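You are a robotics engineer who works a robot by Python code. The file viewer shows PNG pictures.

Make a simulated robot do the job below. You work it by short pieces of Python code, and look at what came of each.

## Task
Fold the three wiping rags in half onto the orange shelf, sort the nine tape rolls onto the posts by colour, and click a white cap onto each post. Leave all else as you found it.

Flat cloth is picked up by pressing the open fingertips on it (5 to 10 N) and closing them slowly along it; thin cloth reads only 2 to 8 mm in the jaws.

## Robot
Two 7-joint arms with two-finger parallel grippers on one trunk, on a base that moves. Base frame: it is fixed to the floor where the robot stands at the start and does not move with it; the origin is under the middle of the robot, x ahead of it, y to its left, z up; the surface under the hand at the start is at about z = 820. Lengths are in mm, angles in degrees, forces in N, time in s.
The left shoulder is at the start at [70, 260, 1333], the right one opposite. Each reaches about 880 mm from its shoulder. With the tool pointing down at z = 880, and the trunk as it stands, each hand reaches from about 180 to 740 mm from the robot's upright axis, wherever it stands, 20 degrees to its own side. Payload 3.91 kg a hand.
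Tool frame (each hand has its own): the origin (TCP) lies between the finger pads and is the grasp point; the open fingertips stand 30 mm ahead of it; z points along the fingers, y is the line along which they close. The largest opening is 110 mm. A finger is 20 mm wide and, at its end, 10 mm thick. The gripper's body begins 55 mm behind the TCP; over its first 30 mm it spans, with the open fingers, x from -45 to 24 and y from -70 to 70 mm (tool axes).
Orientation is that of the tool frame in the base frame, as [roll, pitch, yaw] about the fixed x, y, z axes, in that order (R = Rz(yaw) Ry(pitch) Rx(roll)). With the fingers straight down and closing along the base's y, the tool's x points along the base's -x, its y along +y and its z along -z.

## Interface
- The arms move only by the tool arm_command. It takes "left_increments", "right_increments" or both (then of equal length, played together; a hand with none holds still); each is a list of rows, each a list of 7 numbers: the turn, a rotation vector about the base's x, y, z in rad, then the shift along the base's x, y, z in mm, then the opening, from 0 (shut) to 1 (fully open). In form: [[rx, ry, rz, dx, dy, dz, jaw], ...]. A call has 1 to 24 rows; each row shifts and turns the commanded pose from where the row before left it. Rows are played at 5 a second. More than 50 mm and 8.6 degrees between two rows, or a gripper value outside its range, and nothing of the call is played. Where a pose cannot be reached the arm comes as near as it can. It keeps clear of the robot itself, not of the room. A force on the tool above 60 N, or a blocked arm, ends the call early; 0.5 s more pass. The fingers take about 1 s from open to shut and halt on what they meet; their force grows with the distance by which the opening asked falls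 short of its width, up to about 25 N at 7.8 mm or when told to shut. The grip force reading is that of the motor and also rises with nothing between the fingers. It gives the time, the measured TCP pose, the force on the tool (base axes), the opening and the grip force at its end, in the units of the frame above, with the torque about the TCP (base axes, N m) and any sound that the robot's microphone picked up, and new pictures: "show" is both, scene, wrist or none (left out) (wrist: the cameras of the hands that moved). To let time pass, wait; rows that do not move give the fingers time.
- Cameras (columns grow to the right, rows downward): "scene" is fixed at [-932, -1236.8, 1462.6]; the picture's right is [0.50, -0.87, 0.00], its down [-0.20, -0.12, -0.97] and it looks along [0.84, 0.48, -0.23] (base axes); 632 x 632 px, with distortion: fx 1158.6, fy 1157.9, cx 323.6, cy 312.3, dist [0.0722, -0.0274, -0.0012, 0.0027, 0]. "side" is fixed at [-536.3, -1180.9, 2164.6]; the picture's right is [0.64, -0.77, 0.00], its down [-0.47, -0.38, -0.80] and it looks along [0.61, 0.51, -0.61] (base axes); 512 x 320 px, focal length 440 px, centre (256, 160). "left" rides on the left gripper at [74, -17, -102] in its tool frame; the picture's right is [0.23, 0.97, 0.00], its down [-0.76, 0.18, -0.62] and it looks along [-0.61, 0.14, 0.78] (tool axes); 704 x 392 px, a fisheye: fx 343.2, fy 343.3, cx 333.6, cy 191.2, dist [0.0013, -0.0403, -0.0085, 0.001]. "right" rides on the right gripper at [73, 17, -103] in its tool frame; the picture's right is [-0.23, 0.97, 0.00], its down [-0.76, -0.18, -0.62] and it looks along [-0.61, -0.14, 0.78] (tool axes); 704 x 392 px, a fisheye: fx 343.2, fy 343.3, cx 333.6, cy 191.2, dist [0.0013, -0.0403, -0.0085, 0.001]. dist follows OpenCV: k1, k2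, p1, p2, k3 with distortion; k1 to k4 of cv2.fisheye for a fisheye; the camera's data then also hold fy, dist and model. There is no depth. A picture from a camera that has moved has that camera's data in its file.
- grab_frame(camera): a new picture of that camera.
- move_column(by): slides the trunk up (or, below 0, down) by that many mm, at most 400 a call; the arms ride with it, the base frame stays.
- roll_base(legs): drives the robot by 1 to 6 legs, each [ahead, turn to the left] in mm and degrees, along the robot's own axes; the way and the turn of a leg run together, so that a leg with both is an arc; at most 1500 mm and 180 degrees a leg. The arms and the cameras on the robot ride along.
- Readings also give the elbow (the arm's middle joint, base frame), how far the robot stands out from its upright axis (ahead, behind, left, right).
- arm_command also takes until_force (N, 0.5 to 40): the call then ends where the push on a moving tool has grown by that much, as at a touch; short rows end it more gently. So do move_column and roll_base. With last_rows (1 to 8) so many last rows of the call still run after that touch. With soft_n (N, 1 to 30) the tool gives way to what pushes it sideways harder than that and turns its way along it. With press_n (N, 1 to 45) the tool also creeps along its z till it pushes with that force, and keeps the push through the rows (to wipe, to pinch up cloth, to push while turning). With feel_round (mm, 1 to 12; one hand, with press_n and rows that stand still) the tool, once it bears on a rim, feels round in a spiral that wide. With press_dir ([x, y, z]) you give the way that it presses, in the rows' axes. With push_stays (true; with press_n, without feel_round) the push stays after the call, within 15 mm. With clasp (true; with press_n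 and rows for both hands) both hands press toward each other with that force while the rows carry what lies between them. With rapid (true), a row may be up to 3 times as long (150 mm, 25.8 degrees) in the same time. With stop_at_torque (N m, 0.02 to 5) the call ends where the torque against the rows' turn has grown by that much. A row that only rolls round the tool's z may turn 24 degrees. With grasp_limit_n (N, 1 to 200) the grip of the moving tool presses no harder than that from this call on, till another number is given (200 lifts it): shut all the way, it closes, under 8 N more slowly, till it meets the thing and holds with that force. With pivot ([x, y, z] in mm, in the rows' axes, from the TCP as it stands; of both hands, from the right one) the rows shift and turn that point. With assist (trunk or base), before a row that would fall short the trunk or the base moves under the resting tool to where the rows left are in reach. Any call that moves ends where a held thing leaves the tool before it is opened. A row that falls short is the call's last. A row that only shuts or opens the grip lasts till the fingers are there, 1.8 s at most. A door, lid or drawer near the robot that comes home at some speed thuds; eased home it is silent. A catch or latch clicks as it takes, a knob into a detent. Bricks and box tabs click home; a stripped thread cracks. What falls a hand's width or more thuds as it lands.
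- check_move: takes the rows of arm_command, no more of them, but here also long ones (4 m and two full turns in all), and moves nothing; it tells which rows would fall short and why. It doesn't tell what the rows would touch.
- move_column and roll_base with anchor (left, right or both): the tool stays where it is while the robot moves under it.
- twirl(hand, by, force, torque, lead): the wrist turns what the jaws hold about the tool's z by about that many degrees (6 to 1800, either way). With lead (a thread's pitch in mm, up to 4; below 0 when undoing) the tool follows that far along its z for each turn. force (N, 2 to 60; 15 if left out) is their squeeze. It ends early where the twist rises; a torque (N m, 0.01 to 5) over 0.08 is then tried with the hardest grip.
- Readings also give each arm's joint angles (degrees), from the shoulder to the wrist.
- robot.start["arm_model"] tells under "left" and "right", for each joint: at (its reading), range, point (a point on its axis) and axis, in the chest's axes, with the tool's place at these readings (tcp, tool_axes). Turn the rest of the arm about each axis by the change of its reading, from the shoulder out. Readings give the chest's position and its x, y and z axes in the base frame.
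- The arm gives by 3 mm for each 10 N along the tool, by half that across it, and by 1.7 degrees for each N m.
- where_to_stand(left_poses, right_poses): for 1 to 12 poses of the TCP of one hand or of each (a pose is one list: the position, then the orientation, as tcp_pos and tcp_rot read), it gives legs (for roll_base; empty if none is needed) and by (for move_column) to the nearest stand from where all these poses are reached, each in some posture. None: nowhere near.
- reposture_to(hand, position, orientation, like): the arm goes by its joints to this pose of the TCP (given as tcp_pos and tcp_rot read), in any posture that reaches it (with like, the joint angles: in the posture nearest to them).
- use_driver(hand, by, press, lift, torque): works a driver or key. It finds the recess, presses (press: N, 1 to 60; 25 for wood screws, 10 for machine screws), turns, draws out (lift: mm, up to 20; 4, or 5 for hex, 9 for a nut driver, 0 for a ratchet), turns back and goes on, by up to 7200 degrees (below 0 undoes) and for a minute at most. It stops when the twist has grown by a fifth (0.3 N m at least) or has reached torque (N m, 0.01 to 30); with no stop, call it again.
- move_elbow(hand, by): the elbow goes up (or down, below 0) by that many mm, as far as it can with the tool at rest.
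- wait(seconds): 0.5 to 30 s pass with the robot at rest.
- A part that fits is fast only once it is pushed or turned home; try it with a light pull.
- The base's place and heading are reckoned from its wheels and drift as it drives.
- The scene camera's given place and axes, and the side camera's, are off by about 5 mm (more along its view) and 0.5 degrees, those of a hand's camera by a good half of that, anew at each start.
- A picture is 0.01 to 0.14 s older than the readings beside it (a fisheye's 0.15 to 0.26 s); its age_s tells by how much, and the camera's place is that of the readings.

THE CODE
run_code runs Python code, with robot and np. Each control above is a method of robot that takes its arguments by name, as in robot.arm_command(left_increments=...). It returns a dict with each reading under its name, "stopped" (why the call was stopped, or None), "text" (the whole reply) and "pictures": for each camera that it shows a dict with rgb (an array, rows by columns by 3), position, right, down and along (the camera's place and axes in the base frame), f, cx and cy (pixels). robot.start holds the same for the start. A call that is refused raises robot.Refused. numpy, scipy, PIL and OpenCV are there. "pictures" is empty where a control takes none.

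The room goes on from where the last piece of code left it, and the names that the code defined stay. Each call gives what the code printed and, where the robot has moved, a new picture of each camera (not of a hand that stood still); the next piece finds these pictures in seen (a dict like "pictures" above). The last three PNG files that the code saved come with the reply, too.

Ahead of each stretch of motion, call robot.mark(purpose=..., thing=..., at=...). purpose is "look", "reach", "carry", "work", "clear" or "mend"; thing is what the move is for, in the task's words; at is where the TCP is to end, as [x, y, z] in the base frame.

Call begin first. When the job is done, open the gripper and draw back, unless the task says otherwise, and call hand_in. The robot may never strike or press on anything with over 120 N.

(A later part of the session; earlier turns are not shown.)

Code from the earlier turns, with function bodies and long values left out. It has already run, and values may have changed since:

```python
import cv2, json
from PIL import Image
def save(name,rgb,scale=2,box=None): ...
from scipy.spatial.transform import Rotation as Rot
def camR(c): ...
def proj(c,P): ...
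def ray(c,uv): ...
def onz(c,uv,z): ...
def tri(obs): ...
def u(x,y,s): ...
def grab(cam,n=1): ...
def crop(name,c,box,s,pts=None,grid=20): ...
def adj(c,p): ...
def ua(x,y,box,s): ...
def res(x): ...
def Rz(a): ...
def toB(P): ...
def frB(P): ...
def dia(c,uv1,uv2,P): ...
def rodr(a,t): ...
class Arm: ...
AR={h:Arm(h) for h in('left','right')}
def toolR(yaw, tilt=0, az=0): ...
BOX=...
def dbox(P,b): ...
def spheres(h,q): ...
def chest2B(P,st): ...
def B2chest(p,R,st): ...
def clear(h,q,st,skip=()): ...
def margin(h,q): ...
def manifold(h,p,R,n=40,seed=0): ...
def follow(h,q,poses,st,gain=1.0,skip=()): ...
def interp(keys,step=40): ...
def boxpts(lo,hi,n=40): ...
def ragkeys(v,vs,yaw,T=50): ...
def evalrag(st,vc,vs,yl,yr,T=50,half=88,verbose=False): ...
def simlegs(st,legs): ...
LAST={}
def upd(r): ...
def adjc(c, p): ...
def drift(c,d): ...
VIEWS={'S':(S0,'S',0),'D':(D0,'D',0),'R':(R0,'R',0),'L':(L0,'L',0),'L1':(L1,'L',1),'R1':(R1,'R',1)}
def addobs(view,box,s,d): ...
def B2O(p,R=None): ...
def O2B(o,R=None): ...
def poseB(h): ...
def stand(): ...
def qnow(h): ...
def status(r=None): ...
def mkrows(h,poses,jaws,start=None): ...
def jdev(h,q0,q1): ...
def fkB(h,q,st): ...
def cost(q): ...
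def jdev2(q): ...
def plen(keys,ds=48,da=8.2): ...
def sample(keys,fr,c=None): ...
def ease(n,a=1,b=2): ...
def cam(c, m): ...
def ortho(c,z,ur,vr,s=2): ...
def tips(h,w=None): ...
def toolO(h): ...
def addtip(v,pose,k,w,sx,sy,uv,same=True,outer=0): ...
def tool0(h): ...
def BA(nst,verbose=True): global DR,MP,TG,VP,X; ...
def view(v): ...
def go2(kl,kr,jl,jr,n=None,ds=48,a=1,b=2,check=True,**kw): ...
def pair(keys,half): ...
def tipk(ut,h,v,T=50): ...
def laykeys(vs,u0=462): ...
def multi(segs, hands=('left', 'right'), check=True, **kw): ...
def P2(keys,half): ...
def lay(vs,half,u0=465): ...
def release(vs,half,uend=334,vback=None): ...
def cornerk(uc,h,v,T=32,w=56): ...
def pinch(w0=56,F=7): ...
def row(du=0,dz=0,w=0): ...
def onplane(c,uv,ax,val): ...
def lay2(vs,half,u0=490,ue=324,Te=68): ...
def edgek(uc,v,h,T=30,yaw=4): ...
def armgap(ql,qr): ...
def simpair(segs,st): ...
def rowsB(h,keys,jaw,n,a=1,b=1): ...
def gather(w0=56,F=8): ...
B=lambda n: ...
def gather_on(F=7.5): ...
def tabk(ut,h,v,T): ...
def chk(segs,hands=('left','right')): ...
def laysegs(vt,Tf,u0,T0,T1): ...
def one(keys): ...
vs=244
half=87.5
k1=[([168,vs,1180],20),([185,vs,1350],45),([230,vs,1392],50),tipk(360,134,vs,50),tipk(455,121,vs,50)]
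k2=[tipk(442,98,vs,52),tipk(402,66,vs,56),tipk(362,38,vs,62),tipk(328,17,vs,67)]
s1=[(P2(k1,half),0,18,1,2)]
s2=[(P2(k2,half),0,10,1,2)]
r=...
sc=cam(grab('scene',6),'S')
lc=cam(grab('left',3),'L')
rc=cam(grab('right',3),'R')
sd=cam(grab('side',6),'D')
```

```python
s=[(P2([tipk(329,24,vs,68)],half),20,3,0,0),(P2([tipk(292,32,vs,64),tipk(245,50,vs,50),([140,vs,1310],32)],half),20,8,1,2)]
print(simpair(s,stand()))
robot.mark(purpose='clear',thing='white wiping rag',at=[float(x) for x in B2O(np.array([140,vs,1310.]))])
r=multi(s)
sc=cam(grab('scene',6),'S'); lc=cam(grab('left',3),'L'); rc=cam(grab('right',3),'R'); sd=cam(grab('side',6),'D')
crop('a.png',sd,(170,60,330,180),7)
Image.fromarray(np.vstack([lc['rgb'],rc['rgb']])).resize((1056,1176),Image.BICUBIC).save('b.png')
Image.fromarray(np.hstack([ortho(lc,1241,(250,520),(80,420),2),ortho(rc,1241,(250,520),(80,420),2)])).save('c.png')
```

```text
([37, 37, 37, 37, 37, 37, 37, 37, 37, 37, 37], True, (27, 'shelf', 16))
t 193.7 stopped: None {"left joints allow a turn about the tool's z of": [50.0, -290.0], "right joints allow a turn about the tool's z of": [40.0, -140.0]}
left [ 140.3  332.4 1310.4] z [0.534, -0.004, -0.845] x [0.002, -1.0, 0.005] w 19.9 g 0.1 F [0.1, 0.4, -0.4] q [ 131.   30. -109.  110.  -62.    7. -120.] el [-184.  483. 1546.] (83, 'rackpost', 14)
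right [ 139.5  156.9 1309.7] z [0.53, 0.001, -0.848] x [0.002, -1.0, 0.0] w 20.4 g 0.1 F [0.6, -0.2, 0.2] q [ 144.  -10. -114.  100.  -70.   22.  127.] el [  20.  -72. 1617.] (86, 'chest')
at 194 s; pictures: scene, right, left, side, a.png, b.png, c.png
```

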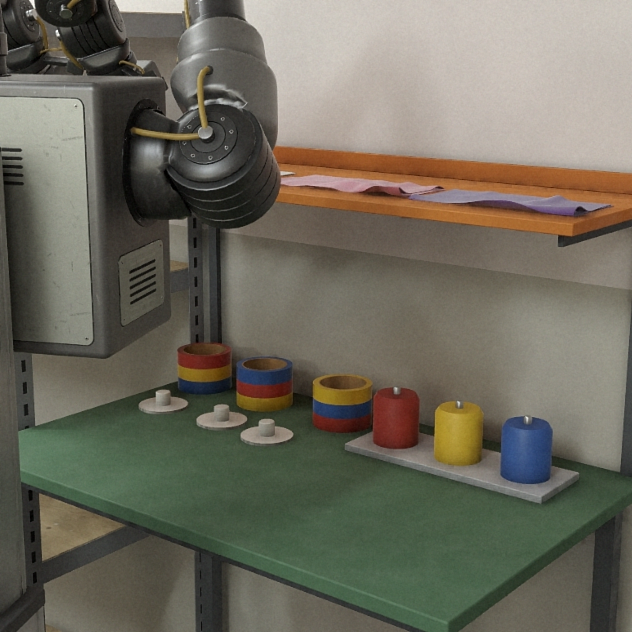

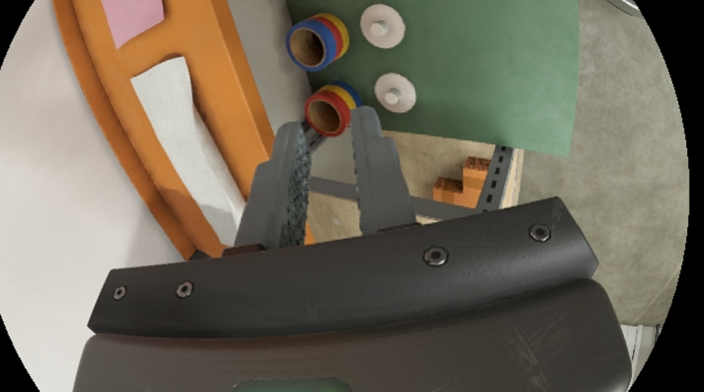

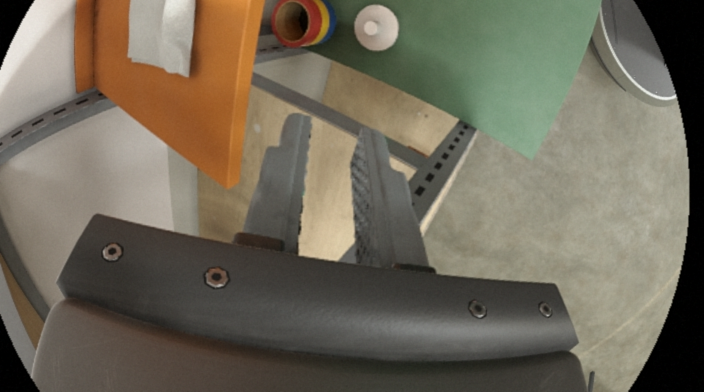

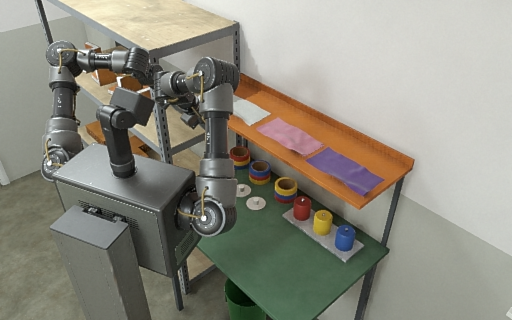

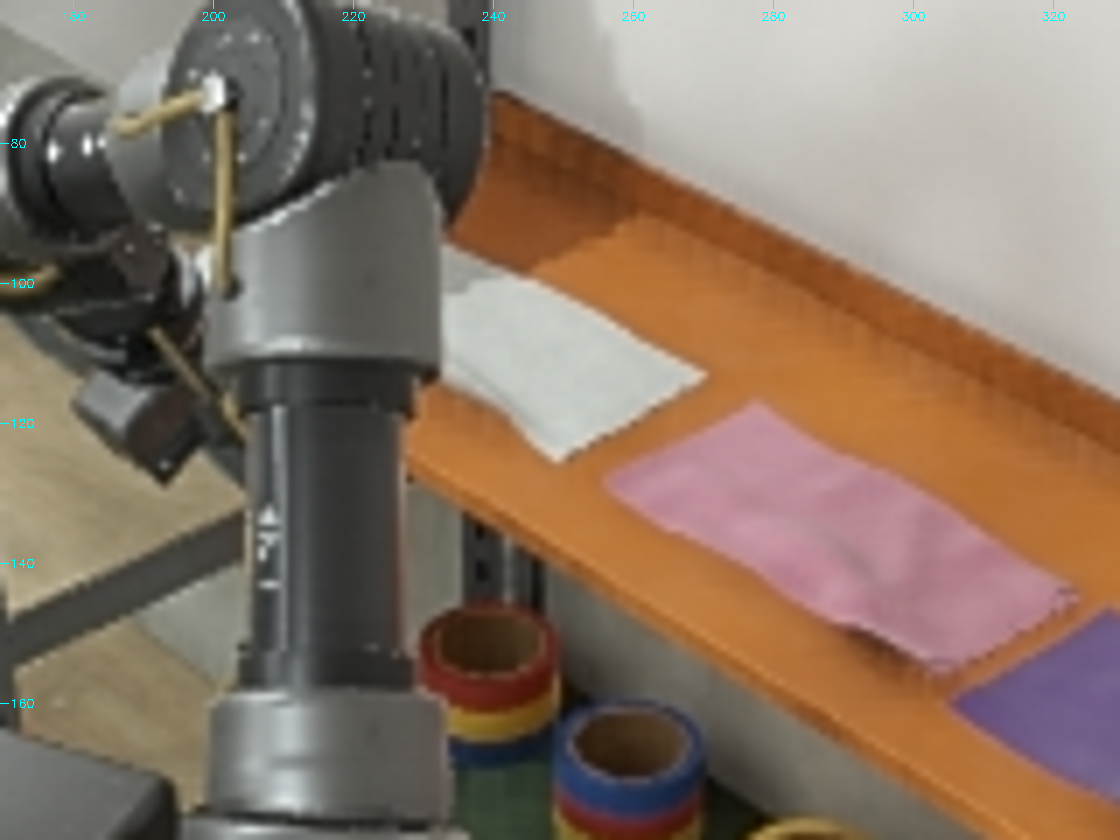

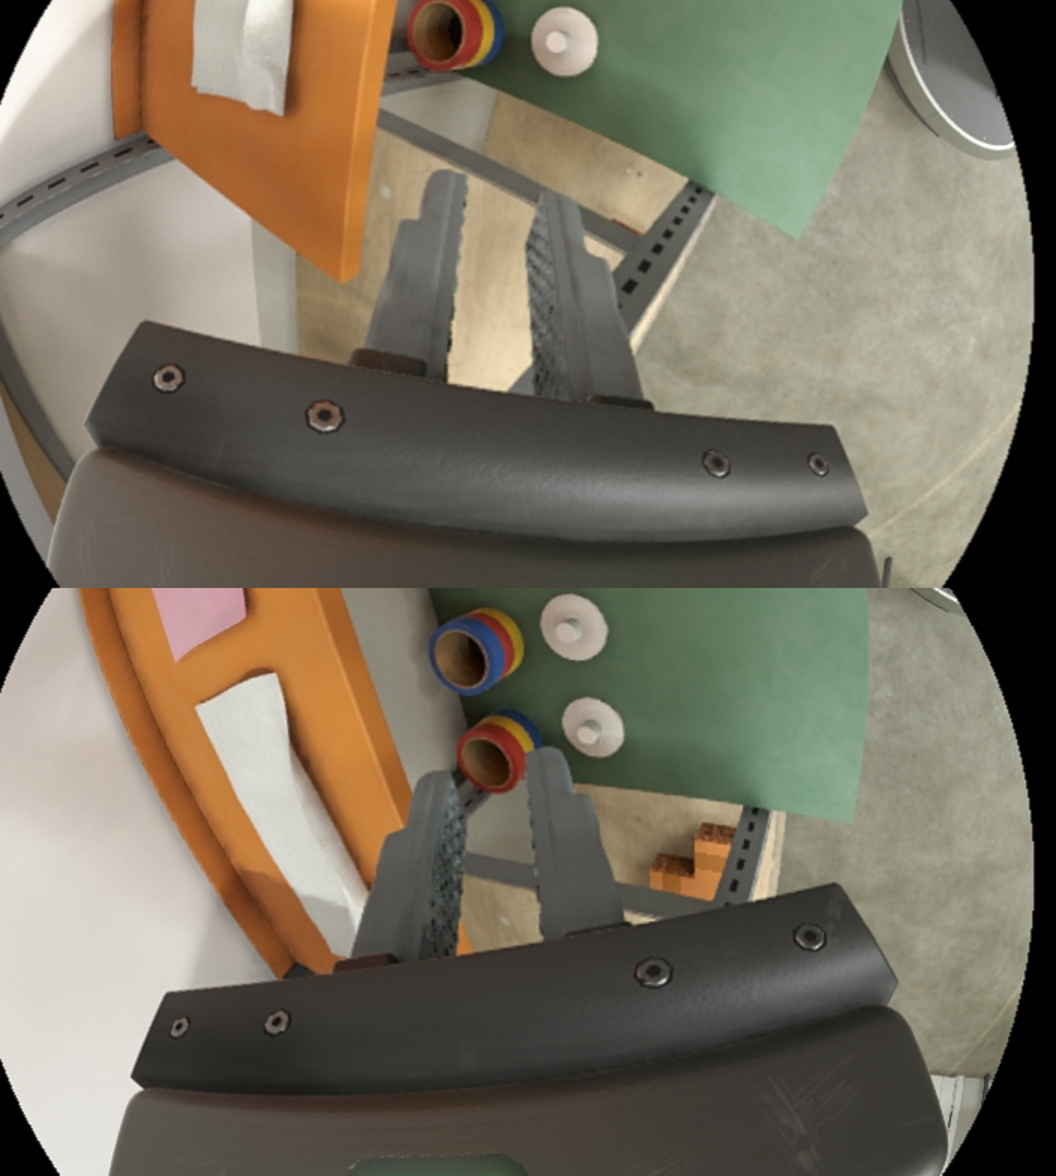

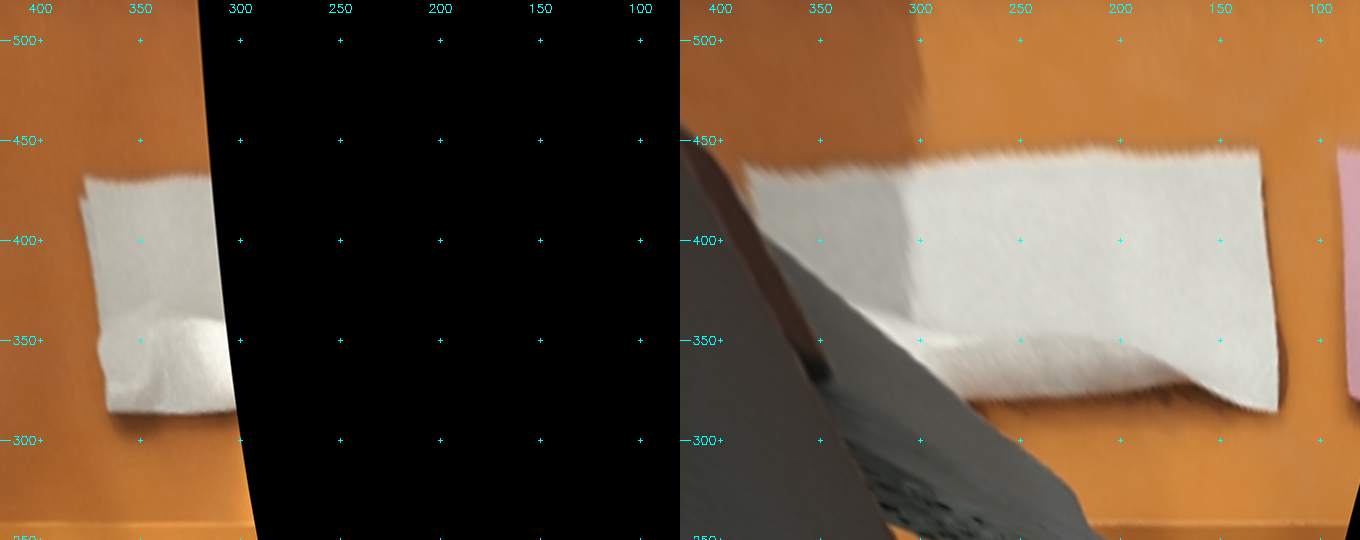

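```python
print(LAST['trunk travel left (down, up)'],LAST['stands out'],LAST['robot x, y, heading'],LAST['chest position'])
print(TG, {k:(v[1],v[2]) for k,v in VIEWS.items()})
print(spheres('right',qnow('right')).round())
# finger model overlay in hand camera
p,R=poseB('right'); w=LAST['right_width']
pts=[p+R@[x,s*(w/2+t),z] for s in(-1,1) for x in(10,) for t in(0,10,15,20) for z in (30,20,10,0,-10,-20,-30,-40)]
crop('a.png',rc,(220,90,440,260),6,pts=np.array(pts))
```

```text
[-840.0, 100.0] [610.0, 280.0, 500.0, 330.0] [-95.9, -326.4, 16.5] [-94.8, -325.8, 1329.9]
[-0.2  1.   0.8] {'S': ('S', 0), 'D': ('D', 0), 'R': ('R', 0), 'L': ('L', 0), 'L1': ('L', 1), 'R1': ('R', 1), 'L2': ('L', 1), 'R2': ('R', 1), 'L3': ('L', 2), 'R3': ('R', 2), 'L4': ('L', 3), 'R4': ('R', 3)}
[[ 138. -231.   86.   52.]
 [ 178. -214.  137.   52.]
 [ 218. -197.  187.   52.]
 [ 258. -180.  237.   52.]
 [ 298. -163.  288.   52.]
 [ 298. -163.  288.   68.]
 [ 310. -112.  263.   45.]
 [ 323.  -60.  239.   45.]
 [ 335.   -8.  214.   45.]
 [ 347.   44.  190.   45.]
 [ 347.   44.  190.   58.]
 [ 407.   37.  141.   52.]
 [ 433.   25.   95.   42.]
 [ 405.  -43.   60.   26.]
 [ 499.    7.   78.   32.]
 [ 462.   24.   52.   32.]
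 [ 424.   40.   27.   32.]]
at 194 s; pictures: a.png
```

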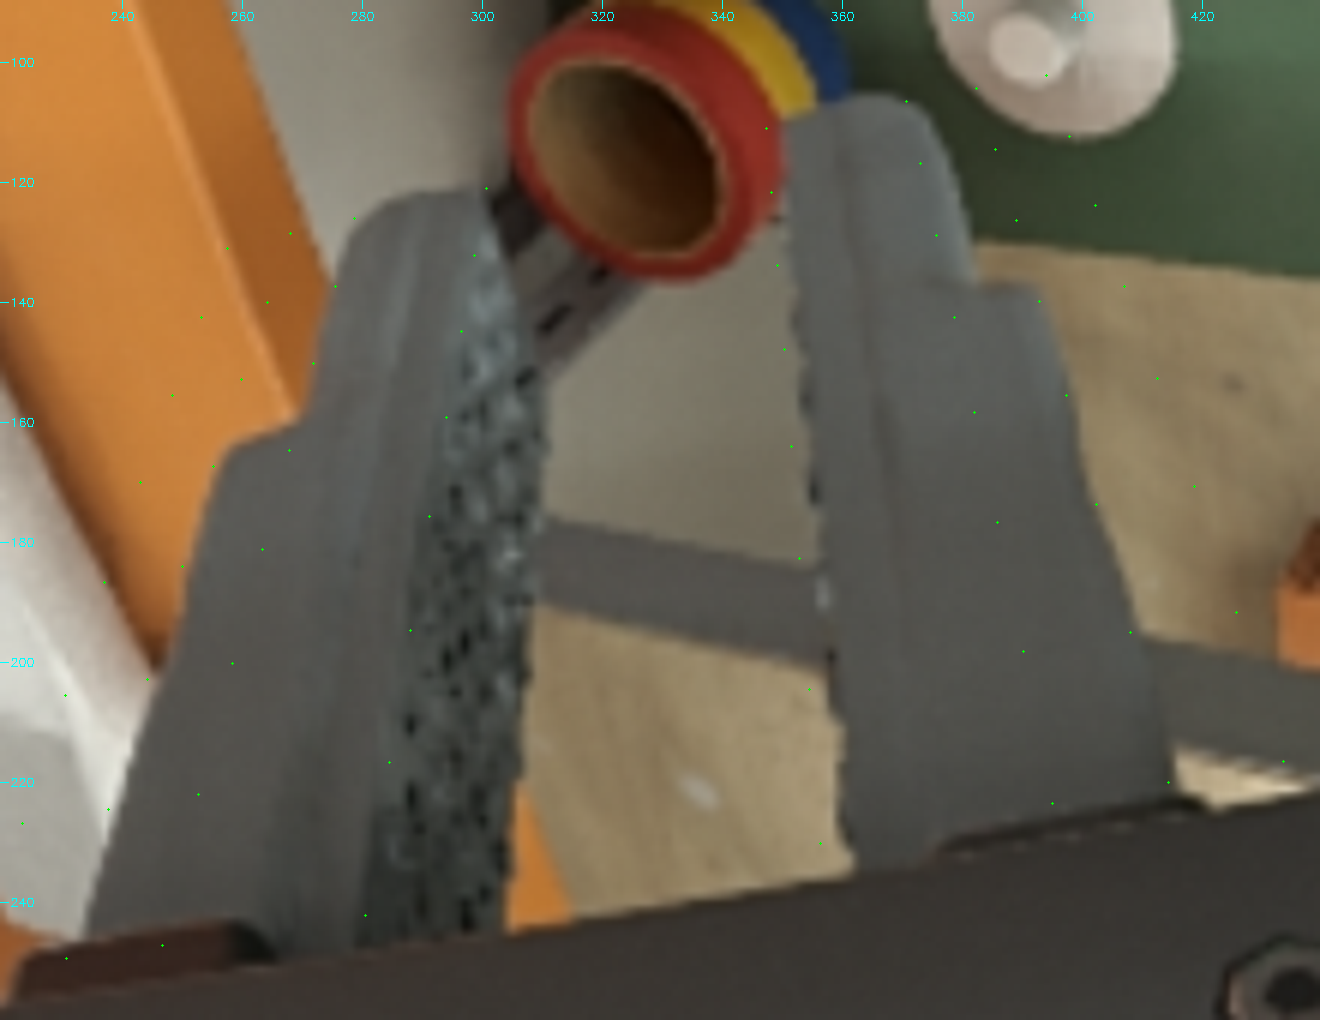

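```python
def boxpts(lo,hi,s=4):
    g=[np.linspace(a,b,max(2,int(np.ceil((b-a)/s))+1)) for a,b in zip(lo,hi)]
    P=np.stack(np.meshgrid(*g,indexing='ij'),-1).reshape(-1,3)
    m=(np.isclose(P,lo)|np.isclose(P,hi)).any(1); return P[m]
BODY=np.vstack([boxpts([-45,-70,-85],[24,70,-55],5),boxpts([50,-10,-135],[95,45,-88],8)])
def handpts(w):
    F=[]
    for s in(-1,1):
        for lo,hi in(([-10,0,3],[10,11,30.5]),([-10,0,-55],[10,16,3])):
            P=boxpts(lo,hi,3); P[:,1]=s*(P[:,1]+w/2); F.append(P)
    return np.vstack(F),BODY
def dcyl(P,c,r,z0,z1,ch=0):
    dr=np.hypot(P[:,0]-c[0],P[:,1]-c[1])-r; dz=np.maximum(z0-P[:,2],P[:,2]-z1)
    d=np.hypot(np.maximum(dr,0),np.maximum(dz,0))+np.minimum(np.maximum(dr,dz),0)
    if ch: d=np.maximum(d,(dr+P[:,2]-z1+ch)/2**.5)
    return d.min()
POST={'R':np.array([430.5,-81.1]),'Y':np.array([429.1,-195.8]),'B':np.array([429.7,-311.1])}
STK={1:np.array([476.5,59.9]),2:np.array([478.3,235.1]),3:np.array([480.6,384.5])}
CAP={1:np.array([339.8,111.5]),2:np.array([351,221.5]),3:np.array([348.4,359.4])}
HR=23.8; ZP=830.5
def gpose(c,zb,yaw,T,lift=4.0,fw=None):
    # TCP pose for a roll centred at c with its underside at zb; lowest finger corner 'lift' above the underside
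    R=toolR(yaw,T,yaw); t=np.radians(T); f=np.array([np.cos(np.radians(yaw)),np.sin(np.radians(yaw)),0])
    fw=0.5*10*np.cos(t)*min(1,T/30)+1 if fw is None else fw
    tip=np.array([c[0],c[1],zb+lift+10*np.sin(t)])+f*fw
    return tip-30*R[:,2],R
def hclear(p,R,w,nP,nS,own=None):
    F,Bd=handpts(w); P=np.vstack([F,Bd])@R.T+p; o={}
    for k,c in POST.items():
        o['post'+k]=min(dcyl(P,c,36,830,910,5),dcyl(P,c,6,900,922))
        if nP[k] and own!=k: o['roll'+k]=dcyl(P,c,50,ZP,ZP+HR*nP[k])
    for k,c in STK.items():
        if nS[k] and own!=k: o['st%d'%k]=dcyl(P,c,50,820,820+HR*nS[k])
    for k,c in CAP.items(): o['cap%d'%k]=min(dcyl(P,c,43,820,826),dcyl(P,c,13,820,848))
    o['wall']=553-P[:,0].max(); o['upright']=dbox(P,([515,418,820],[555,452,1222])).min(); o['rack']=dbox(P,([106,458,1000],[550,1500,1080])).min()
    k=min(o,key=o.get); return round(o[k],1),k
full={1:3,2:3,3:3}
for T in (20,25,30,35,40,45):
    print('T',T)
    for k,nP in(('Y',dict(R=0,Y=0,B=0)),('R',dict(R=0,Y=1,B=1)),('B',dict(R=0,Y=1,B=0))):
        print(' ',k,[(y,hclear(*gpose(POST[k],ZP+4,y,T),107,nP,full,k)) for y in(-40,-30,-20,-10,0,10,20,30,40)])
```

```text
T 20
  Y [(-40, (np.float64(-3.6), 'postR')), (-30, (np.float64(-1.8), 'postR')), (-20, (np.float64(3.7), 'postR')), (-10, (np.float64(6.4), 'postY')), (0, (np.float64(6.4), 'postY')), (10, (np.float64(6.4), 'postY')), (20, (np.float64(4.2), 'postB')), (30, (np.float64(-2.0), 'postB')), (40, (np.float64(-3.6), 'postB'))]
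  R [(-40, (np.float64(6.4), 'postR')), (-30, (np.float64(5.3), 'rollY')), (-20, (np.float64(0.0), 'rollY')), (-10, (np.float64(-1.1), 'rollY')), (0, (np.float64(0.2), 'rollY')), (10, (np.float64(-0.6), 'rollY')), (20, (np.float64(2.2), 'rollY')), (30, (np.float64(-3.3), 'postY')), (40, (np.float64(-3.6), 'postY'))]
  B [(-40, (np.float64(-3.6), 'postY')), (-30, (np.float64(-2.6), 'postY')), (-20, (np.float64(2.5), 'rollY')), (-10, (np.float64(-0.1), 'rollY')), (0, (np.float64(0.8), 'rollY')), (10, (np.float64(-0.5), 'rollY')), (20, (np.float64(0.7), 'rollY')), (30, (np.float64(6.2), 'rollY')), (40, (np.float64(6.4), 'postB'))]
T 25
  Y [(-40, (np.float64(-9.3), 'postR')), (-30, (np.float64(-3.9), 'postR')), (-20, (np.float64(2.8), 'postR')), (-10, (np.float64(7.7), 'postR')), (0, (np.float64(8.6), 'postY')), (10, (np.float64(8.2), 'postB')), (20, (np.float64(3.2), 'postB')), (30, (np.float64(-4.1), 'postB')), (40, (np.float64(-9.3), 'postB'))]
  R [(-40, (np.float64(8.6), 'postR')), (-30, (np.float64(5.1), 'rollY')), (-20, (np.float64(-0.2), 'rollY')), (-10, (np.float64(-1.1), 'rollY')), (0, (np.float64(0.2), 'rollY')), (10, (np.float64(-0.7), 'rollY')), (20, (np.float64(1.8), 'rollY')), (30, (np.float64(-5.8), 'postY')), (40, (np.float64(-9.3), 'postY'))]
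  B [(-40, (np.float64(-9.3), 'postY')), (-30, (np.float64(-5.0), 'postY')), (-20, (np.float64(2.1), 'rollY')), (-10, (np.float64(-0.1), 'rollY')), (0, (np.float64(0.8), 'rollY')), (10, (np.float64(-0.6), 'rollY')), (20, (np.float64(0.6), 'rollY')), (30, (np.float64(5.9), 'rollY')), (40, (np.float64(8.6), 'postB'))]
T 30
  Y [(-40, (np.float64(-15.4), 'postR')), (-30, (np.float64(-5.1), 'postR')), (-20, (np.float64(2.8), 'postR')), (-10, (np.float64(7.7), 'postR')), (0, (np.float64(9.2), 'postR')), (10, (np.float64(8.2), 'postB')), (20, (np.float64(3.1), 'postB')), (30, (np.float64(-5.2), 'postB')), (40, (np.float64(-15.4), 'postB'))]
  R [(-40, (np.float64(9.3), 'postR')), (-30, (np.float64(4.9), 'rollY')), (-20, (np.float64(-0.2), 'rollY')), (-10, (np.float64(-1.1), 'rollY')), (0, (np.float64(0.2), 'rollY')), (10, (np.float64(-0.8), 'rollY')), (20, (np.float64(1.1), 'rollY')), (30, (np.float64(-7.0), 'postY')), (40, (np.float64(-15.4), 'postY'))]
  B [(-40, (np.float64(-15.4), 'postY')), (-30, (np.float64(-6.0), 'postY')), (-20, (np.float64(1.5), 'rollY')), (-10, (np.float64(-0.2), 'rollY')), (0, (np.float64(0.8), 'rollY')), (10, (np.float64(-0.6), 'rollY')), (20, (np.float64(0.5), 'rollY')), (30, (np.float64(5.8), 'rollY')), (40, (np.float64(9.3), 'postB'))]
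T 35
  Y [(-40, (np.float64(-16.8), 'postR')), (-30, (np.float64(-5.7), 'postR')), (-20, (np.float64(2.8), 'postR')), (-10, (np.float64(7.7), 'postR')), (0, (np.float64(9.3), 'postR')), (10, (np.float64(8.2), 'postB')), (20, (np.float64(3.1), 'postB')), (30, (np.float64(-5.7), 'postB')), (40, (np.float64(-17.1), 'postB'))]
  R [(-40, (np.float64(10.1), 'postR')), (-30, (np.float64(5.4), 'rollY')), (-20, (np.float64(0.1), 'rollY')), (-10, (np.float64(-1.0), 'rollY')), (0, (np.float64(0.2), 'rollY')), (10, (np.float64(-0.9), 'rollY')), (20, (np.float64(0.4), 'rollY')), (30, (np.float64(-7.2), 'postY')), (40, (np.float64(-19.0), 'postY'))]
  B [(-40, (np.float64(-18.0), 'postY')), (-30, (np.float64(-6.4), 'postY')), (-20, (np.float64(0.9), 'rollY')), (-10, (np.float64(-0.4), 'rollY')), (0, (np.float64(0.8), 'rollY')), (10, (np.float64(-0.5), 'rollY')), (20, (np.float64(0.8), 'rollY')), (30, (np.float64(6.3), 'rollY')), (40, (np.float64(10.1), 'postB'))]
T 40
  Y [(-40, (np.float64(-17.2), 'postR')), (-30, (np.float64(-5.5), 'postR')), (-20, (np.float64(2.8), 'postR')), (-10, (np.float64(7.7), 'postR')), (0, (np.float64(9.6), 'postR')), (10, (np.float64(8.2), 'postB')), (20, (np.float64(3.1), 'postB')), (30, (np.float64(-5.5), 'postB')), (40, (np.float64(-17.3), 'postB'))]
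  R [(-40, (np.float64(12.1), 'postR')), (-30, (np.float64(6.0), 'rollY')), (-20, (np.float64(0.4), 'rollY')), (-10, (np.float64(-1.0), 'rollY')), (0, (np.float64(0.2), 'rollY')), (10, (np.float64(-1.4), 'rollY')), (20, (np.float64(-0.1), 'rollY')), (30, (np.float64(-7.2), 'postY')), (40, (np.float64(-18.9), 'postY'))]
  B [(-40, (np.float64(-18.0), 'postY')), (-30, (np.float64(-6.2), 'postY')), (-20, (np.float64(0.4), 'rollY')), (-10, (np.float64(-0.7), 'rollY')), (0, (np.float64(0.8), 'rollY')), (10, (np.float64(-0.4), 'rollY')), (20, (np.float64(1.2), 'rollY')), (30, (np.float64(6.9), 'rollY')), (40, (np.float64(12.1), 'postB'))]
T 45
  Y [(-40, (np.float64(-17.2), 'postR')), (-30, (np.float64(-5.8), 'postR')), (-20, (np.float64(2.8), 'postR')), (-10, (np.float64(7.7), 'postR')), (0, (np.float64(10.1), 'postR')), (10, (np.float64(8.2), 'postB')), (20, (np.float64(3.1), 'postB')), (30, (np.float64(-5.8), 'postB')), (40, (np.float64(-17.3), 'postB'))]
  R [(-40, (np.float64(14.3), 'postR')), (-30, (np.float64(6.7), 'rollY')), (-20, (np.float64(0.9), 'rollY')), (-10, (np.float64(-0.9), 'rollY')), (0, (np.float64(0.2), 'rollY')), (10, (np.float64(-1.5), 'rollY')), (20, (np.float64(-0.6), 'rollY')), (30, (np.float64(-7.4), 'postY')), (40, (np.float64(-19.0), 'postY'))]
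  B [(-40, (np.float64(-18.0), 'postY')), (-30, (np.float64(-6.4), 'postY')), (-20, (np.float64(-0.6), 'rollY')), (-10, (np.float64(-0.8), 'rollY')), (0, (np.float64(0.8), 'rollY')), (10, (np.float64(-0.3), 'rollY')), (20, (np.float64(1.6), 'rollY')), (30, (np.float64(7.5), 'rollY')), (40, (np.float64(14.3), 'postB'))]
at 194 s; pictures: none, as the robot has not moved
```

```python
import time
def brod(a,th):
    K=np.zeros(a.shape[:-1]+(3,3)); K[...,0,1]=-a[...,2];K[...,0,2]=a[...,1];K[...,1,0]=a[...,2];K[...,1,2]=-a[...,0];K[...,2,0]=-a[...,1];K[...,2,1]=a[...,0]
    return np.eye(3)+np.sin(th)[...,None,None]*K+(1-np.cos(th))[...,None,None]*(K@K)
def bfk(h,q):
    s=AR[h]; N=len(q); R=np.tile(np.eye(3),(N,1,1)); t=np.zeros((N,3)); P=[];A=[]
    for i in range(7):
        p=R@s.pt[i]+t; a=R@s.ax[i]; P.append(p);A.append(a)
        Q=brod(a,np.radians(q[:,i]-s.at[i])); R=Q@R; t=np.einsum('nij,nj->ni',Q,t-p)+p
    return R@s.tcp+t,R@s.T,np.stack(P,1),np.stack(A,1)
def bik(h,p,R,q0,it=60,gain=1.0):
    s=AR[h]; q=np.array(q0,float); mid=s.rng.mean(1); hw=(s.rng[:,1]-s.rng[:,0])/2
    for k in range(it):
        pp,RR,P,A=bfk(h,q); J=np.concatenate([np.cross(A,pp[:,None]-P),A*200],2).transpose(0,2,1)
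        e=np.concatenate([p-pp,Rot.from_matrix(R@RR.transpose(0,2,1)).as_rotvec()*200],1)
        Ji=J.transpose(0,2,1)@np.linalg.inv(J@J.transpose(0,2,1)+100*np.eye(6))
        dq=np.einsum('nij,nj->ni',Ji,e); dq*=np.minimum(1,0.3/np.maximum(np.abs(dq).max(1),1e-9))[:,None]; dq=np.degrees(dq)
        if k<it-10:
            g=-((q-mid)/hw)**5*12*gain; dq+=np.clip(g-np.einsum('nij,nj->ni',Ji@J,g),-4,4)
        q=np.clip(q+dq,s.rng[:,0]+2,s.rng[:,1]-2)
    return q,np.linalg.norm(e,axis=1)
RAD=np.array([52]*5+[68]+[45]*4+[58,52,42])
def bsph(h,q):
    p,R,P,A=bfk(h,q)
    S=[P[:,1]+(P[:,3]-P[:,1])*t for t in np.linspace(0.3,1,5)]+[P[:,3]]+[P[:,3]+(P[:,4]-P[:,3])*t for t in np.linspace(0.25,1,4)]+[P[:,4],P[:,5],P[:,6]]
    return np.stack(S,1)
def bRz(d):
    c,s=np.cos(np.radians(d)),np.sin(np.radians(d)); M=np.zeros((len(d),3,3)); M[:,0,0]=c;M[:,0,1]=-s;M[:,1,0]=s;M[:,1,1]=c;M[:,2,2]=1; return M
def beval(h,ST,p,R,q0,it=60):
    M=bRz(ST[:,2]); o=ST[:,[0,1,3]]; pc=np.einsum('nji,nj->ni',M,p-o); Rc=M.transpose(0,2,1)@R
    q,e=bik(h,pc,Rc,np.broadcast_to(q0,(len(ST),7)),it); S=bsph(h,q); PB=np.einsum('nij,nkj->nki',M,S)+o[:,None]
    c=np.min([(dbox(PB,b)-RAD).min(1) for n,b in BOX.items()],0)
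    c=np.minimum(c,(dbox(S[:,2:],([-40,-175,-180],[140,175,75]))-RAD[2:]).min(1))
    m=np.minimum(q-AR[h].rng[:,0],AR[h].rng[:,1]-q).min(1)
    return q,e,c,m
def poseset(T,ys=(15,30,38)):
    L=[]
    for k in(1,2,3):
        L+=[('s%dlo'%k,gpose(STK[k],820,ys[k-1],T)),('s%dhi'%k,gpose(STK[k],905,ys[k-1],T))]
    for k,y in(('R',-36),('Y',0),('B',36)):
        L+=[(k+'lo',gpose(POST[k],ZP+3,y,T)),(k+'hi',gpose(POST[k],932,y,T))]
    return L
G=np.array([(u,v,hd,z) for u in(-300,-260,-220,-180,-150) for v in(-40,20,80,140,200) for hd in(0,12,24,36,48) for z in(1030,1090,1150,1210)],float)
t0=time.time(); RES={}
for T in(30,38,45):
    out=[beval('right',G,p,R,[70,20,-110,80,-40,0,0],50) for n,(p,R) in poseset(T)]
    E=np.array([o[1] for o in out]);C=np.array([o[2] for o in out]);M=np.array([o[3] for o in out])
    sc_=np.where(E.max(0)<1,np.minimum(C.min(0),M.min(0)*4),-999); RES[T]=(E,C,M,out)
    print('T',T,time.time()-t0)
    for i in np.argsort(-sc_)[:8]: print(G[i],C[:,i].round().astype(int).tolist(),M[:,i].round().astype(int).tolist(),E[:,i].max().round(1))
```

```text
T 30 1.4466369152069092
[-150.  200.    0. 1030.] [22, -35, 33, -34, 37, -3, -35, -38, 25, -37, 22, -35] [20, 18, 22, 21, 5, 3, 10, 9, 14, 9, 16, 9] 0.0
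[-260.  200.   12. 1030.] [39, -10, 38, -7, 37, 7, 22, -34, 25, -37, 22, -38] [19, 16, 21, 19, 12, 9, 7, 4, 12, 6, 14, 6] 0.0
[-260.  200.   12. 1090.] [39, -13, 38, -15, 37, -5, 3, -39, 25, -39, 22, -39] [21, 18, 23, 21, 13, 12, 8, 6, 18, 10, 21, 10] 0.0
[-300.  200.   24. 1150.] [39, -14, 36, -30, 37, -14, 4, -46, 25, -40, 22, -41] [25, 18, 27, 21, 29, 23, 7, 3, 28, 10, 28, 8] 0.0
[-260.  200.   12. 1150.] [39, -15, 38, -29, 37, -9, -10, -46, 25, -40, 22, -39] [25, 20, 27, 23, 11, 13, 10, 7, 25, 14, 29, 16] 0.0
[-220.  200.   12. 1090.] [31, -32, 36, -36, 37, -13, -31, -46, 25, -40, 22, -39] [20, 17, 22, 20, 20, 19, 7, 5, 16, 7, 20, 6] 0.0
[-300.  200.   48. 1150.] [9, -14, 27, -16, 32, -29, -8, -46, 25, -37, 22, -27] [32, 12, 25, 14, 25, 18, 10, 25, 26, 22, 31, 25] 0.0
[-300.  200.   24. 1210.] [28, -16, 22, -41, 29, -26, -3, -47, 25, -39, 22, -40] [32, 23, 32, 25, 31, 27, 11, 5, 39, 21, 41, 20] 0.0
T 38 2.8223304748535156
[-220.  200.    0. 1030.] [36, 7, 31, 10, 27, 16, 15, -19, 25, -19, 15, -16] [23, 21, 26, 24, 4, 2, 9, 8, 20, 14, 25, 17] 0.0
[-300.  200.   12. 1030.] [36, 8, 31, 10, 27, 20, 15, -19, 25, -18, 15, -19] [23, 19, 26, 23, 15, 12, 6, 4, 19, 11, 23, 14] 0.0
[-260.  200.   12. 1030.] [36, 6, 31, 9, 27, 12, 15, -19, 25, -19, 15, -19] [21, 18, 25, 22, 22, 20, 6, 4, 17, 8, 20, 9] 0.0
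[-260.  140.   12. 1030.] [36, 6, 31, 9, 27, 23, 0, -19, 25, -21, 15, -20] [20, 18, 24, 22, 7, 4, 6, 5, 15, 9, 22, 11] 0.0
[-220.  200.   12. 1030.] [36, 5, 31, -4, 27, 10, -18, -23, 25, -20, 15, -21] [19, 16, 23, 21, 25, 23, 5, 4, 14, 4, 18, 4] 0.0
[-300.  200.   12. 1090.] [36, 6, 31, 9, 27, 13, 15, -24, 25, -20, 15, -19] [27, 22, 30, 25, 15, 14, 8, 6, 26, 16, 30, 18] 0.0
[-180.  200.    0. 1030.] [36, 0, 31, -5, 27, 12, -17, -24, 25, -20, 15, -15] [22, 20, 25, 23, 9, 8, 9, 8, 18, 12, 24, 15] 0.0
[-260.  200.   12. 1090.] [36, 4, 31, 3, 27, 10, -3, -28, 25, -21, 15, -19] [25, 20, 28, 24, 23, 22, 6, 5, 25, 13, 29, 15] 0.0
T 45 4.218680381774902
[-300.  140.   12. 1030.] [29, 25, 26, 30, 20, 45, 14, 2, 28, 2, 13, 2] [26, 21, 31, 26, 7, 5, 5, 4, 22, 14, 31, 19] 0.0
[-260.  200.    0. 1030.] [29, 27, 26, 31, 20, 37, 14, 0, 28, 6, 13, 5] [28, 24, 30, 28, 5, 3, 8, 7, 26, 19, 33, 24] 0.0
[-300.  200.   12. 1030.] [29, 26, 26, 30, 20, 34, 14, -2, 28, 6, 13, 1] [27, 22, 31, 26, 24, 22, 5, 4, 26, 14, 29, 17] 0.0
[-220.  200.    0. 1030.] [29, 24, 26, 28, 20, 32, 13, -4, 28, 4, 13, 5] [26, 22, 30, 26, 11, 10, 7, 7, 24, 17, 32, 22] 0.0
[-260.  140.   12. 1030.] [29, 22, 26, 27, 20, 32, -3, -4, 28, 0, 13, 2] [23, 19, 28, 24, 17, 15, 5, 4, 19, 11, 31, 16] 0.0
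[-260.  200.   12. 1030.] [29, 24, 26, 27, 20, 31, 11, -5, 28, 4, 13, -1] [24, 20, 29, 25, 28, 27, 4, 3, 23, 11, 28, 13] 0.0
[-300.  140.   24. 1030.] [29, 22, 26, 26, 20, 31, -1, -5, 28, 0, 13, -3] [21, 16, 27, 22, 33, 27, 2, 2, 18, 2, 31, 4] 0.3
[-260.  200.    0. 1090.] [29, 26, 26, 30, 20, 35, 14, -9, 28, 4, 13, 4] [33, 27, 30, 30, 5, 5, 8, 8, 33, 23, 40, 29] 0.0
at 194 s; pictures: none, as the robot has not moved
```

```python
G=np.array([(u,v,hd,z) for u in(-340,-300,-260,-220) for v in(20,80,140,200,260) for hd in(-10,0,12,24,36) for z in(900,960,1020,1080,1140)],float)
t0=time.time(); RES={}
for T in(50,55,60):
    out=[beval('right',G,p,R,[70,20,-110,80,-40,0,0],50) for n,(p,R) in poseset(T)]
    E=np.array([o[1] for o in out]);C=np.array([o[2] for o in out]);M=np.array([o[3] for o in out])
    sc_=np.where(E.max(0)<1,np.minimum(C[1::2].min(0),M.min(0)*3),-999); RES[T]=(E,C,M,out)
    print('T',T,time.time()-t0)
    for i in np.argsort(-sc_)[:7]: print(G[i],C[:,i].round().astype(int).tolist(),M[:,i].round().astype(int).tolist(),E[:,i].max().round(1))
    i=np.argmax(sc_); print([o[0][i].round().astype(int).tolist() for o in out])
for T in(50,55,60):
    print(T,[(k,y,hclear(*gpose(POST[k],ZP+3,y,T),107,nP,full,k)) for k,y,nP in(('Y',0,dict(R=0,Y=0,B=0)),('R',-30,dict(R=0,Y=1,B=1)),('R',-36,dict(R=0,Y=1,B=1)),('B',30,dict(R=0,Y=1,B=0)),('B',36,dict(R=0,Y=1,B=0)))])
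    for k in STK: print('  st',k,[(y,float(hclear(*gpose(STK[k],820,y,T),110,dict(R=2,Y=3,B=2),{1:1,2:1,3:1},k)[0])) for y in(0,10,20,30,40)])
```

```text
T 50 1.434739351272583
[-220.  200.    0.  960.] [25, 42, 25, 45, 16, 50, 16, 22, 32, 29, 14, 26] [24, 22, 29, 26, 14, 12, 6, 6, 21, 15, 29, 20] 0.0
[-260.  200.    0.  960.] [25, 44, 25, 48, 16, 54, 16, 20, 32, 31, 14, 25] [27, 23, 32, 28, 10, 6, 7, 6, 24, 17, 31, 23] 0.0
[-220.  260.  -10.  960.] [25, 46, 25, 49, 16, 53, 16, 18, 32, 36, 14, 30] [30, 26, 29, 28, 9, 7, 9, 9, 28, 22, 35, 28] 0.0
[-220.  260.    0.  960.] [25, 44, 25, 46, 16, 49, 16, 17, 32, 34, 14, 21] [26, 22, 30, 27, 24, 22, 6, 5, 24, 16, 28, 20] 0.0
[-260.  260.    0.  960.] [25, 46, 25, 49, 16, 52, 16, 16, 32, 36, 14, 27] [29, 24, 32, 28, 21, 18, 7, 6, 27, 18, 32, 21] 0.0
[-220.  200.    0.  900.] [25, 46, 25, 49, 16, 54, 16, 28, 32, 35, 14, 26] [22, 20, 27, 25, 13, 10, 6, 5, 17, 12, 23, 16] 0.0
[-260.  200.    0. 1020.] [25, 42, 25, 47, 16, 52, 16, 15, 32, 27, 14, 24] [31, 26, 33, 31, 10, 9, 7, 6, 30, 21, 37, 27] 0.0
[[103, 30, -95, 101, -60, -29, -40], [115, 28, -98, 98, -62, -19, -36], [99, 11, -90, 86, -55, -25, -52], [110, 10, -92, 82, -58, -15, -47], [97, -9, -87, 60, -51, -19, -65], [108, -11, -89, 55, -54, -9, -60], [126, 14, -131, 104, -78, -17, 30], [136, 14, -129, 99, -78, -6, 20], [105, 61, -92, 110, -63, -26, -47], [123, 57, -99, 105, -69, -15, -44], [103, 69, -92, 74, -55, 24, -110], [120, 63, -101, 67, -64, 30, -110]]
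T 55 2.983060359954834
[-220.  260.  -10.  960.] [24, 63, 25, 67, 14, 70, 20, 33, 37, 58, 17, 47] [34, 29, 32, 30, 12, 10, 8, 8, 33, 25, 40, 34] 0.0
[-220.  260.  -10.  900.] [24, 66, 25, 69, 14, 73, 20, 39, 37, 62, 17, 55] [30, 26, 31, 29, 11, 9, 8, 8, 28, 21, 35, 25] 0.0
[-220.  260.  -10. 1020.] [24, 63, 25, 67, 14, 70, 20, 28, 37, 55, 17, 45] [40, 32, 32, 31, 12, 12, 7, 8, 41, 29, 46, 37] 0.0
[-300.  260.    0. 1080.] [24, 69, 25, 71, 14, 73, 20, 20, 37, 59, 17, 47] [51, 40, 40, 40, 19, 20, 8, 7, 52, 37, 30, 32] 0.0
[-300.  260.    0. 1020.] [24, 66, 25, 70, 14, 73, 20, 24, 37, 59, 17, 51] [43, 34, 40, 38, 20, 19, 7, 6, 43, 30, 32, 28] 0.0
[-260.  260.  -10. 1080.] [24, 69, 25, 72, 14, 74, 20, 21, 37, 59, 17, 49] [46, 40, 28, 28, 6, 7, 9, 8, 51, 38, 31, 33] 0.0
[-260.  260.  -10. 1020.] [24, 66, 25, 70, 14, 73, 20, 26, 37, 59, 17, 53] [43, 35, 29, 28, 7, 6, 8, 8, 42, 32, 33, 30] 0.0
[[95, 27, -87, 94, -50, -30, -58], [107, 25, -90, 92, -55, -21, -52], [94, 9, -87, 83, -46, -25, -66], [105, 7, -87, 80, -51, -17, -59], [94, -11, -86, 62, -43, -19, -74], [105, -13, -87, 58, -47, -10, -67], [120, 11, -125, 95, -76, -26, 19], [130, 11, -123, 92, -76, -15, 11], [95, 53, -85, 98, -51, -25, -65], [111, 50, -89, 94, -59, -16, -59], [102, 51, -102, 51, -44, 42, -115], [115, 45, -111, 43, -50, 51, -113]]
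T 60 4.431391954421997
[-260.  260.  -10.  960.] [26, 61, 23, 83, 14, 77, 26, 47, 44, 84, 23, 78] [43, 35, 31, 29, 10, 9, 7, 7, 42, 31, 36, 29] 0.0
[-220.  260.  -10.  900.] [26, 61, 23, 83, 14, 77, 26, 55, 44, 84, 23, 72] [33, 29, 33, 32, 14, 12, 7, 7, 32, 24, 39, 34] 0.0
[-260.  260.  -10. 1020.] [26, 61, 23, 83, 14, 77, 26, 42, 44, 83, 23, 72] [49, 40, 31, 30, 10, 10, 7, 7, 50, 37, 37, 34] 0.0
[-260.  260.  -10. 1080.] [26, 61, 23, 83, 14, 77, 26, 38, 44, 84, 23, 70] [48, 47, 30, 31, 10, 10, 7, 7, 54, 45, 33, 37] 0.0
[-260.  260.  -10. 1140.] [26, 61, 23, 83, 14, 77, 26, 32, 44, 87, 23, 71] [47, 48, 29, 31, 7, 10, 13, 7, 58, 52, 22, 36] 0.0
[-260.  260.  -10.  900.] [26, 61, 23, 83, 14, 77, 26, 53, 44, 86, 23, 81] [37, 31, 30, 28, 9, 7, 7, 7, 35, 27, 33, 22] 0.0
[-220.  260.  -10.  960.] [26, 61, 23, 83, 14, 77, 26, 50, 44, 81, 23, 69] [39, 32, 34, 33, 15, 13, 6, 7, 40, 29, 45, 37] 0.0
[[91, 25, -85, 87, -41, -31, -69], [101, 24, -86, 85, -49, -25, -62], [91, 8, -86, 76, -37, -24, -75], [101, 6, -85, 73, -44, -18, -69], [91, -13, -86, 53, -34, -16, -82], [101, -14, -86, 49, -40, -9, -75], [114, 10, -121, 85, -77, -34, 12], [124, 9, -121, 83, -77, -23, 6], [91, 51, -83, 92, -42, -26, -72], [104, 48, -85, 88, -53, -20, -66], [99, 44, -105, 38, -34, 51, -111], [110, 40, -115, 31, -36, 59, -106]]
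50 [('Y', 0, (np.float64(10.6), 'postR')), ('R', -30, (np.float64(7.4), 'rollY')), ('R', -36, (np.float64(12.5), 'rollY')), ('B', 30, (np.float64(8.3), 'rollY')), ('B', 36, (np.float64(13.4), 'rollY'))]
  st 1 [(0, 20.0), (10, 9.9), (20, -3.2), (30, -18.2), (40, -20.4)]
  st 2 [(0, 18.7), (10, 19.0), (20, 16.8), (30, 12.2), (40, 5.2)]
  st 3 [(0, 21.8), (10, 23.4), (20, 22.2), (30, 12.6), (40, 8.0)]
55 [('Y', 0, (np.float64(11.3), 'postR')), ('R', -30, (np.float64(8.2), 'rollY')), ('R', -36, (np.float64(13.4), 'rollY')), ('B', 30, (np.float64(9.1), 'rollY')), ('B', 36, (np.float64(14.3), 'rollY'))]
  st 1 [(0, 15.3), (10, 9.2), (20, -3.2), (30, -20.8), (40, -23.1)]
  st 2 [(0, 9.9), (10, 10.2), (20, 8.3), (30, 4.7), (40, -1.0)]
  st 3 [(0, 12.6), (10, 14.1), (20, 13.0), (30, 9.7), (40, 0.3)]
60 [('Y', 0, (np.float64(12.0), 'postR')), ('R', -30, (np.float64(9.1), 'rollY')), ('R', -36, (np.float64(14.3), 'rollY')), ('B', 30, (np.float64(10.0), 'rollY')), ('B', 36, (np.float64(15.2), 'rollY'))]
  st 1 [(0, 6.1), (10, 0.7), (20, -3.2), (30, -20.9), (40, -23.4)]
  st 2 [(0, 0.7), (10, 0.9), (20, 0.7), (30, -1.8), (40, -6.8)]
  st 3 [(0, 3.2), (10, 4.4), (20, 3.4), (30, 0.7), (40, -6.7)]
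at 194 s; pictures: none, as the robot has not moved
```

```python
T=51
def poseset(T,ys=(0,12,20),yr=-32,yb=33):
    L=[]
    for k in(1,2,3):
        L+=[('s%dlo'%k,gpose(STK[k],820,ys[k-1],T)),('s%dhi'%k,gpose(STK[k],905,ys[k-1],T))]
    for k,y in(('R',yr),('Y',0),('B',yb)):
        L+=[(k+'lo',gpose(POST[k],ZP+3,y,T)),(k+'hi',gpose(POST[k],930,y,T))]
    return L
G=np.array([(u,v,hd,z) for u in(-480,-440,-400,-360,-320,-280,-240) for v in(-80,-40,0,50,100,150,200,250) for hd in(0,12,24,36,48,60,72,84) for z in(960,1040)],float)
out=[beval('right',G,p,R,[90,30,-95,90,-50,-20,-40],60) for n,(p,R) in poseset(T)]
E=np.array([o[1] for o in out]);C=np.array([o[2] for o in out]);M=np.array([o[3] for o in out])
sc_=np.where(E.max(0)<1,np.minimum(C[1::2].min(0),M.min(0)*3),-999)
for hd in(0,12,24,36,48,60,72,84):
    idx=np.where(G[:,2]==hd)[0]
    for i in idx[np.argsort(-sc_[idx])[:3]]: print(G[i],C[:,i].round().astype(int).tolist(),M[:,i].round().astype(int).tolist(),E[:,i].max().round(1))
# how well does my elbow model match the real arm now?
for h in AR:
    q,e,c,m=beval(h,np.array([stand()]),*poseB(h),qnow(h),80); print(h,q[0].round(),qnow(h).round())
```

```text
[-240.  250.    0.  960.] [40, 41, 36, 43, 30, 46, 18, 20, 33, 40, 16, 30] [19, 17, 21, 20, 14, 12, 7, 7, 25, 17, 30, 22] 0.0
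[-280.  250.    0.  960.] [40, 43, 36, 45, 30, 51, 18, 19, 33, 42, 16, 33] [21, 19, 24, 21, 11, 8, 8, 7, 27, 20, 33, 28] 0.0
[-240.  200.    0. 1040.] [40, 35, 36, 38, 30, 51, 18, 15, 33, 30, 16, 34] [20, 18, 24, 20, 7, 5, 7, 7, 31, 21, 40, 29] 0.0
[-320.  150.   12. 1040.] [40, 36, 36, 42, 30, 74, 18, 16, 33, 29, 16, 34] [21, 17, 29, 21, 9, 8, 5, 5, 31, 19, 40, 26] 0.0
[-320.  200.   12. 1040.] [40, 38, 36, 42, 30, 53, 18, 13, 33, 35, 16, 29] [23, 18, 28, 21, 20, 18, 6, 4, 35, 21, 38, 25] 0.0
[-280.  150.   12. 1040.] [40, 23, 36, 37, 30, 53, 13, 14, 33, 25, 16, 35] [17, 15, 22, 18, 14, 12, 4, 4, 28, 16, 42, 25] 0.0
[-400.  250.   24. 1040.] [40, 45, 36, 47, 30, 53, 18, 8, 33, 46, 16, 59] [31, 21, 33, 24, 39, 30, 8, 3, 43, 24, 16, 4] 0.0
[-400.  200.   24. 1040.] [40, 43, 36, 47, 30, 56, 18, 9, 33, 41, 16, 25] [29, 20, 33, 24, 33, 32, 6, 2, 40, 23, 34, 24] 0.0
[-400.  150.   24. 1040.] [40, 41, 36, 48, 30, 74, 18, 11, 33, 36, 16, 27] [27, 18, 34, 24, 20, 20, 5, 2, 36, 20, 38, 21] 0.0
[-480.  -80.   36.  960.] [40, 86, 41, 34, 116, 76, 17, 15, 33, 27, 16, 32] [26, 24, 19, 2, 2, 2, 2, 2, 17, 10, 29, 15] 310.0
[-480.  -80.   36. 1040.] [40, 58, 42, 117, 114, 67, 18, 7, 33, 23, 16, 32] [29, 25, 6, 3, 2, 2, 5, 2, 27, 15, 44, 26] 315.8
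[-480.  -40.   36.  960.] [40, 55, 43, 109, 99, 74, 18, 10, 33, 29, 16, 32] [27, 23, 2, 3, 2, 2, 2, 2, 18, 10, 28, 14] 296.6
[-360.  250.   48. 1040.] [40, 40, 36, 38, 30, 38, 18, 12, 33, 48, 16, 53] [33, 14, 23, 7, 23, 15, 22, 20, 18, 19, 32, 31] 0.0
[-480.  -80.   48.  960.] [40, 46, 36, 101, 40, 49, 18, 22, 33, 24, 16, 32] [19, 13, 16, 8, 4, 2, 2, 2, 11, 2, 32, 2] 302.4
[-480.  -40.   48.  960.] [40, 43, 36, 93, 50, 42, 18, 20, 33, 27, 16, 36] [17, 11, 23, 22, 2, 2, 2, 2, 13, 2, 35, 2] 280.5
[-440.  100.   60. 1040.] [40, 40, 36, 42, 30, 48, 18, 16, 33, 41, 16, 39] [28, 7, 27, 13, 33, 22, 9, 21, 20, 19, 24, 22] 0.0
[-440.  150.   60. 1040.] [40, 42, 36, 43, 30, 47, 18, 15, 33, 46, 16, 54] [34, 16, 30, 13, 32, 20, 20, 21, 17, 17, 29, 28] 0.0
[-400.  200.   60. 1040.] [40, 42, 36, 40, 30, 41, 18, 12, 33, 48, 16, 65] [36, 28, 29, 7, 27, 14, 28, 18, 9, 11, 20, 22] 0.0
[-480.  -80.   72.  960.] [40, 42, 36, 52, 30, 74, 51, -30, 33, 37, 16, 40] [8, 2, 22, 14, 18, 13, 2, 2, 21, 17, 14, 13] 220.4
[-480.  -80.   72. 1040.] [40, 41, 36, 49, 30, 74, 34, -57, 33, 31, 16, 37] [23, 8, 32, 21, 16, 18, 2, 2, 22, 20, 14, 14] 358.0
[-480.  -40.   72.  960.] [40, 43, 36, 50, 30, 74, 18, 128, 33, 40, 16, 40] [9, 2, 20, 11, 29, 21, 12, 2, 18, 15, 14, 14] 791.3
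[-480.  -80.   84.  960.] [40, 44, 36, 56, 30, 71, 103, 102, 33, 40, 16, 35] [21, 24, 19, 8, 34, 24, 2, 2, 6, 6, 4, 5] 720.9
[-480.  -80.   84. 1040.] [40, 39, 36, 49, 30, 60, 18, 68, 33, 36, 16, 31] [30, 21, 32, 19, 36, 33, 26, 2, 5, 6, 4, 4] 701.2
[-480.  -40.   84.  960.] [40, 45, 36, 56, 30, 65, 93, 83, 33, 43, 16, 39] [26, 24, 19, 5, 29, 23, 2, 4, 4, 4, 7, 9] 720.7
left [ 129.   31. -105.  110.  -65.    6. -121.] [ 131.   30. -109.  110.  -62.    7. -120.]
right [ 142.  -10. -113.  100.  -73.   21.  126.] [ 144.  -10. -114.  100.  -70.   22.  127.]
at 194 s; pictures: none, as the robot has not moved
```

```python
ims=[ortho(c,0,(-900,400),(-300,1000),0.5) for c in (lc,rc,sd)]
for im in ims:
    for (u,v) in ((-318,-41),(-275,230)):
        cv2.circle(im,(int((1000-v)*.5),int((400-u)*.5)),140,(255,0,0),1)
Image.fromarray(np.hstack(ims)).save('a.png')
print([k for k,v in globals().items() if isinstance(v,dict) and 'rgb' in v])
```

```text
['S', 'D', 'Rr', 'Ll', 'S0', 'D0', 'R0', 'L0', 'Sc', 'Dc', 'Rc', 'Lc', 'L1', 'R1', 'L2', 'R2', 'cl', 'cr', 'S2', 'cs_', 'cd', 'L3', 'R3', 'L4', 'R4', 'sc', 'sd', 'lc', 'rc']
at 194 s; pictures: a.png
```

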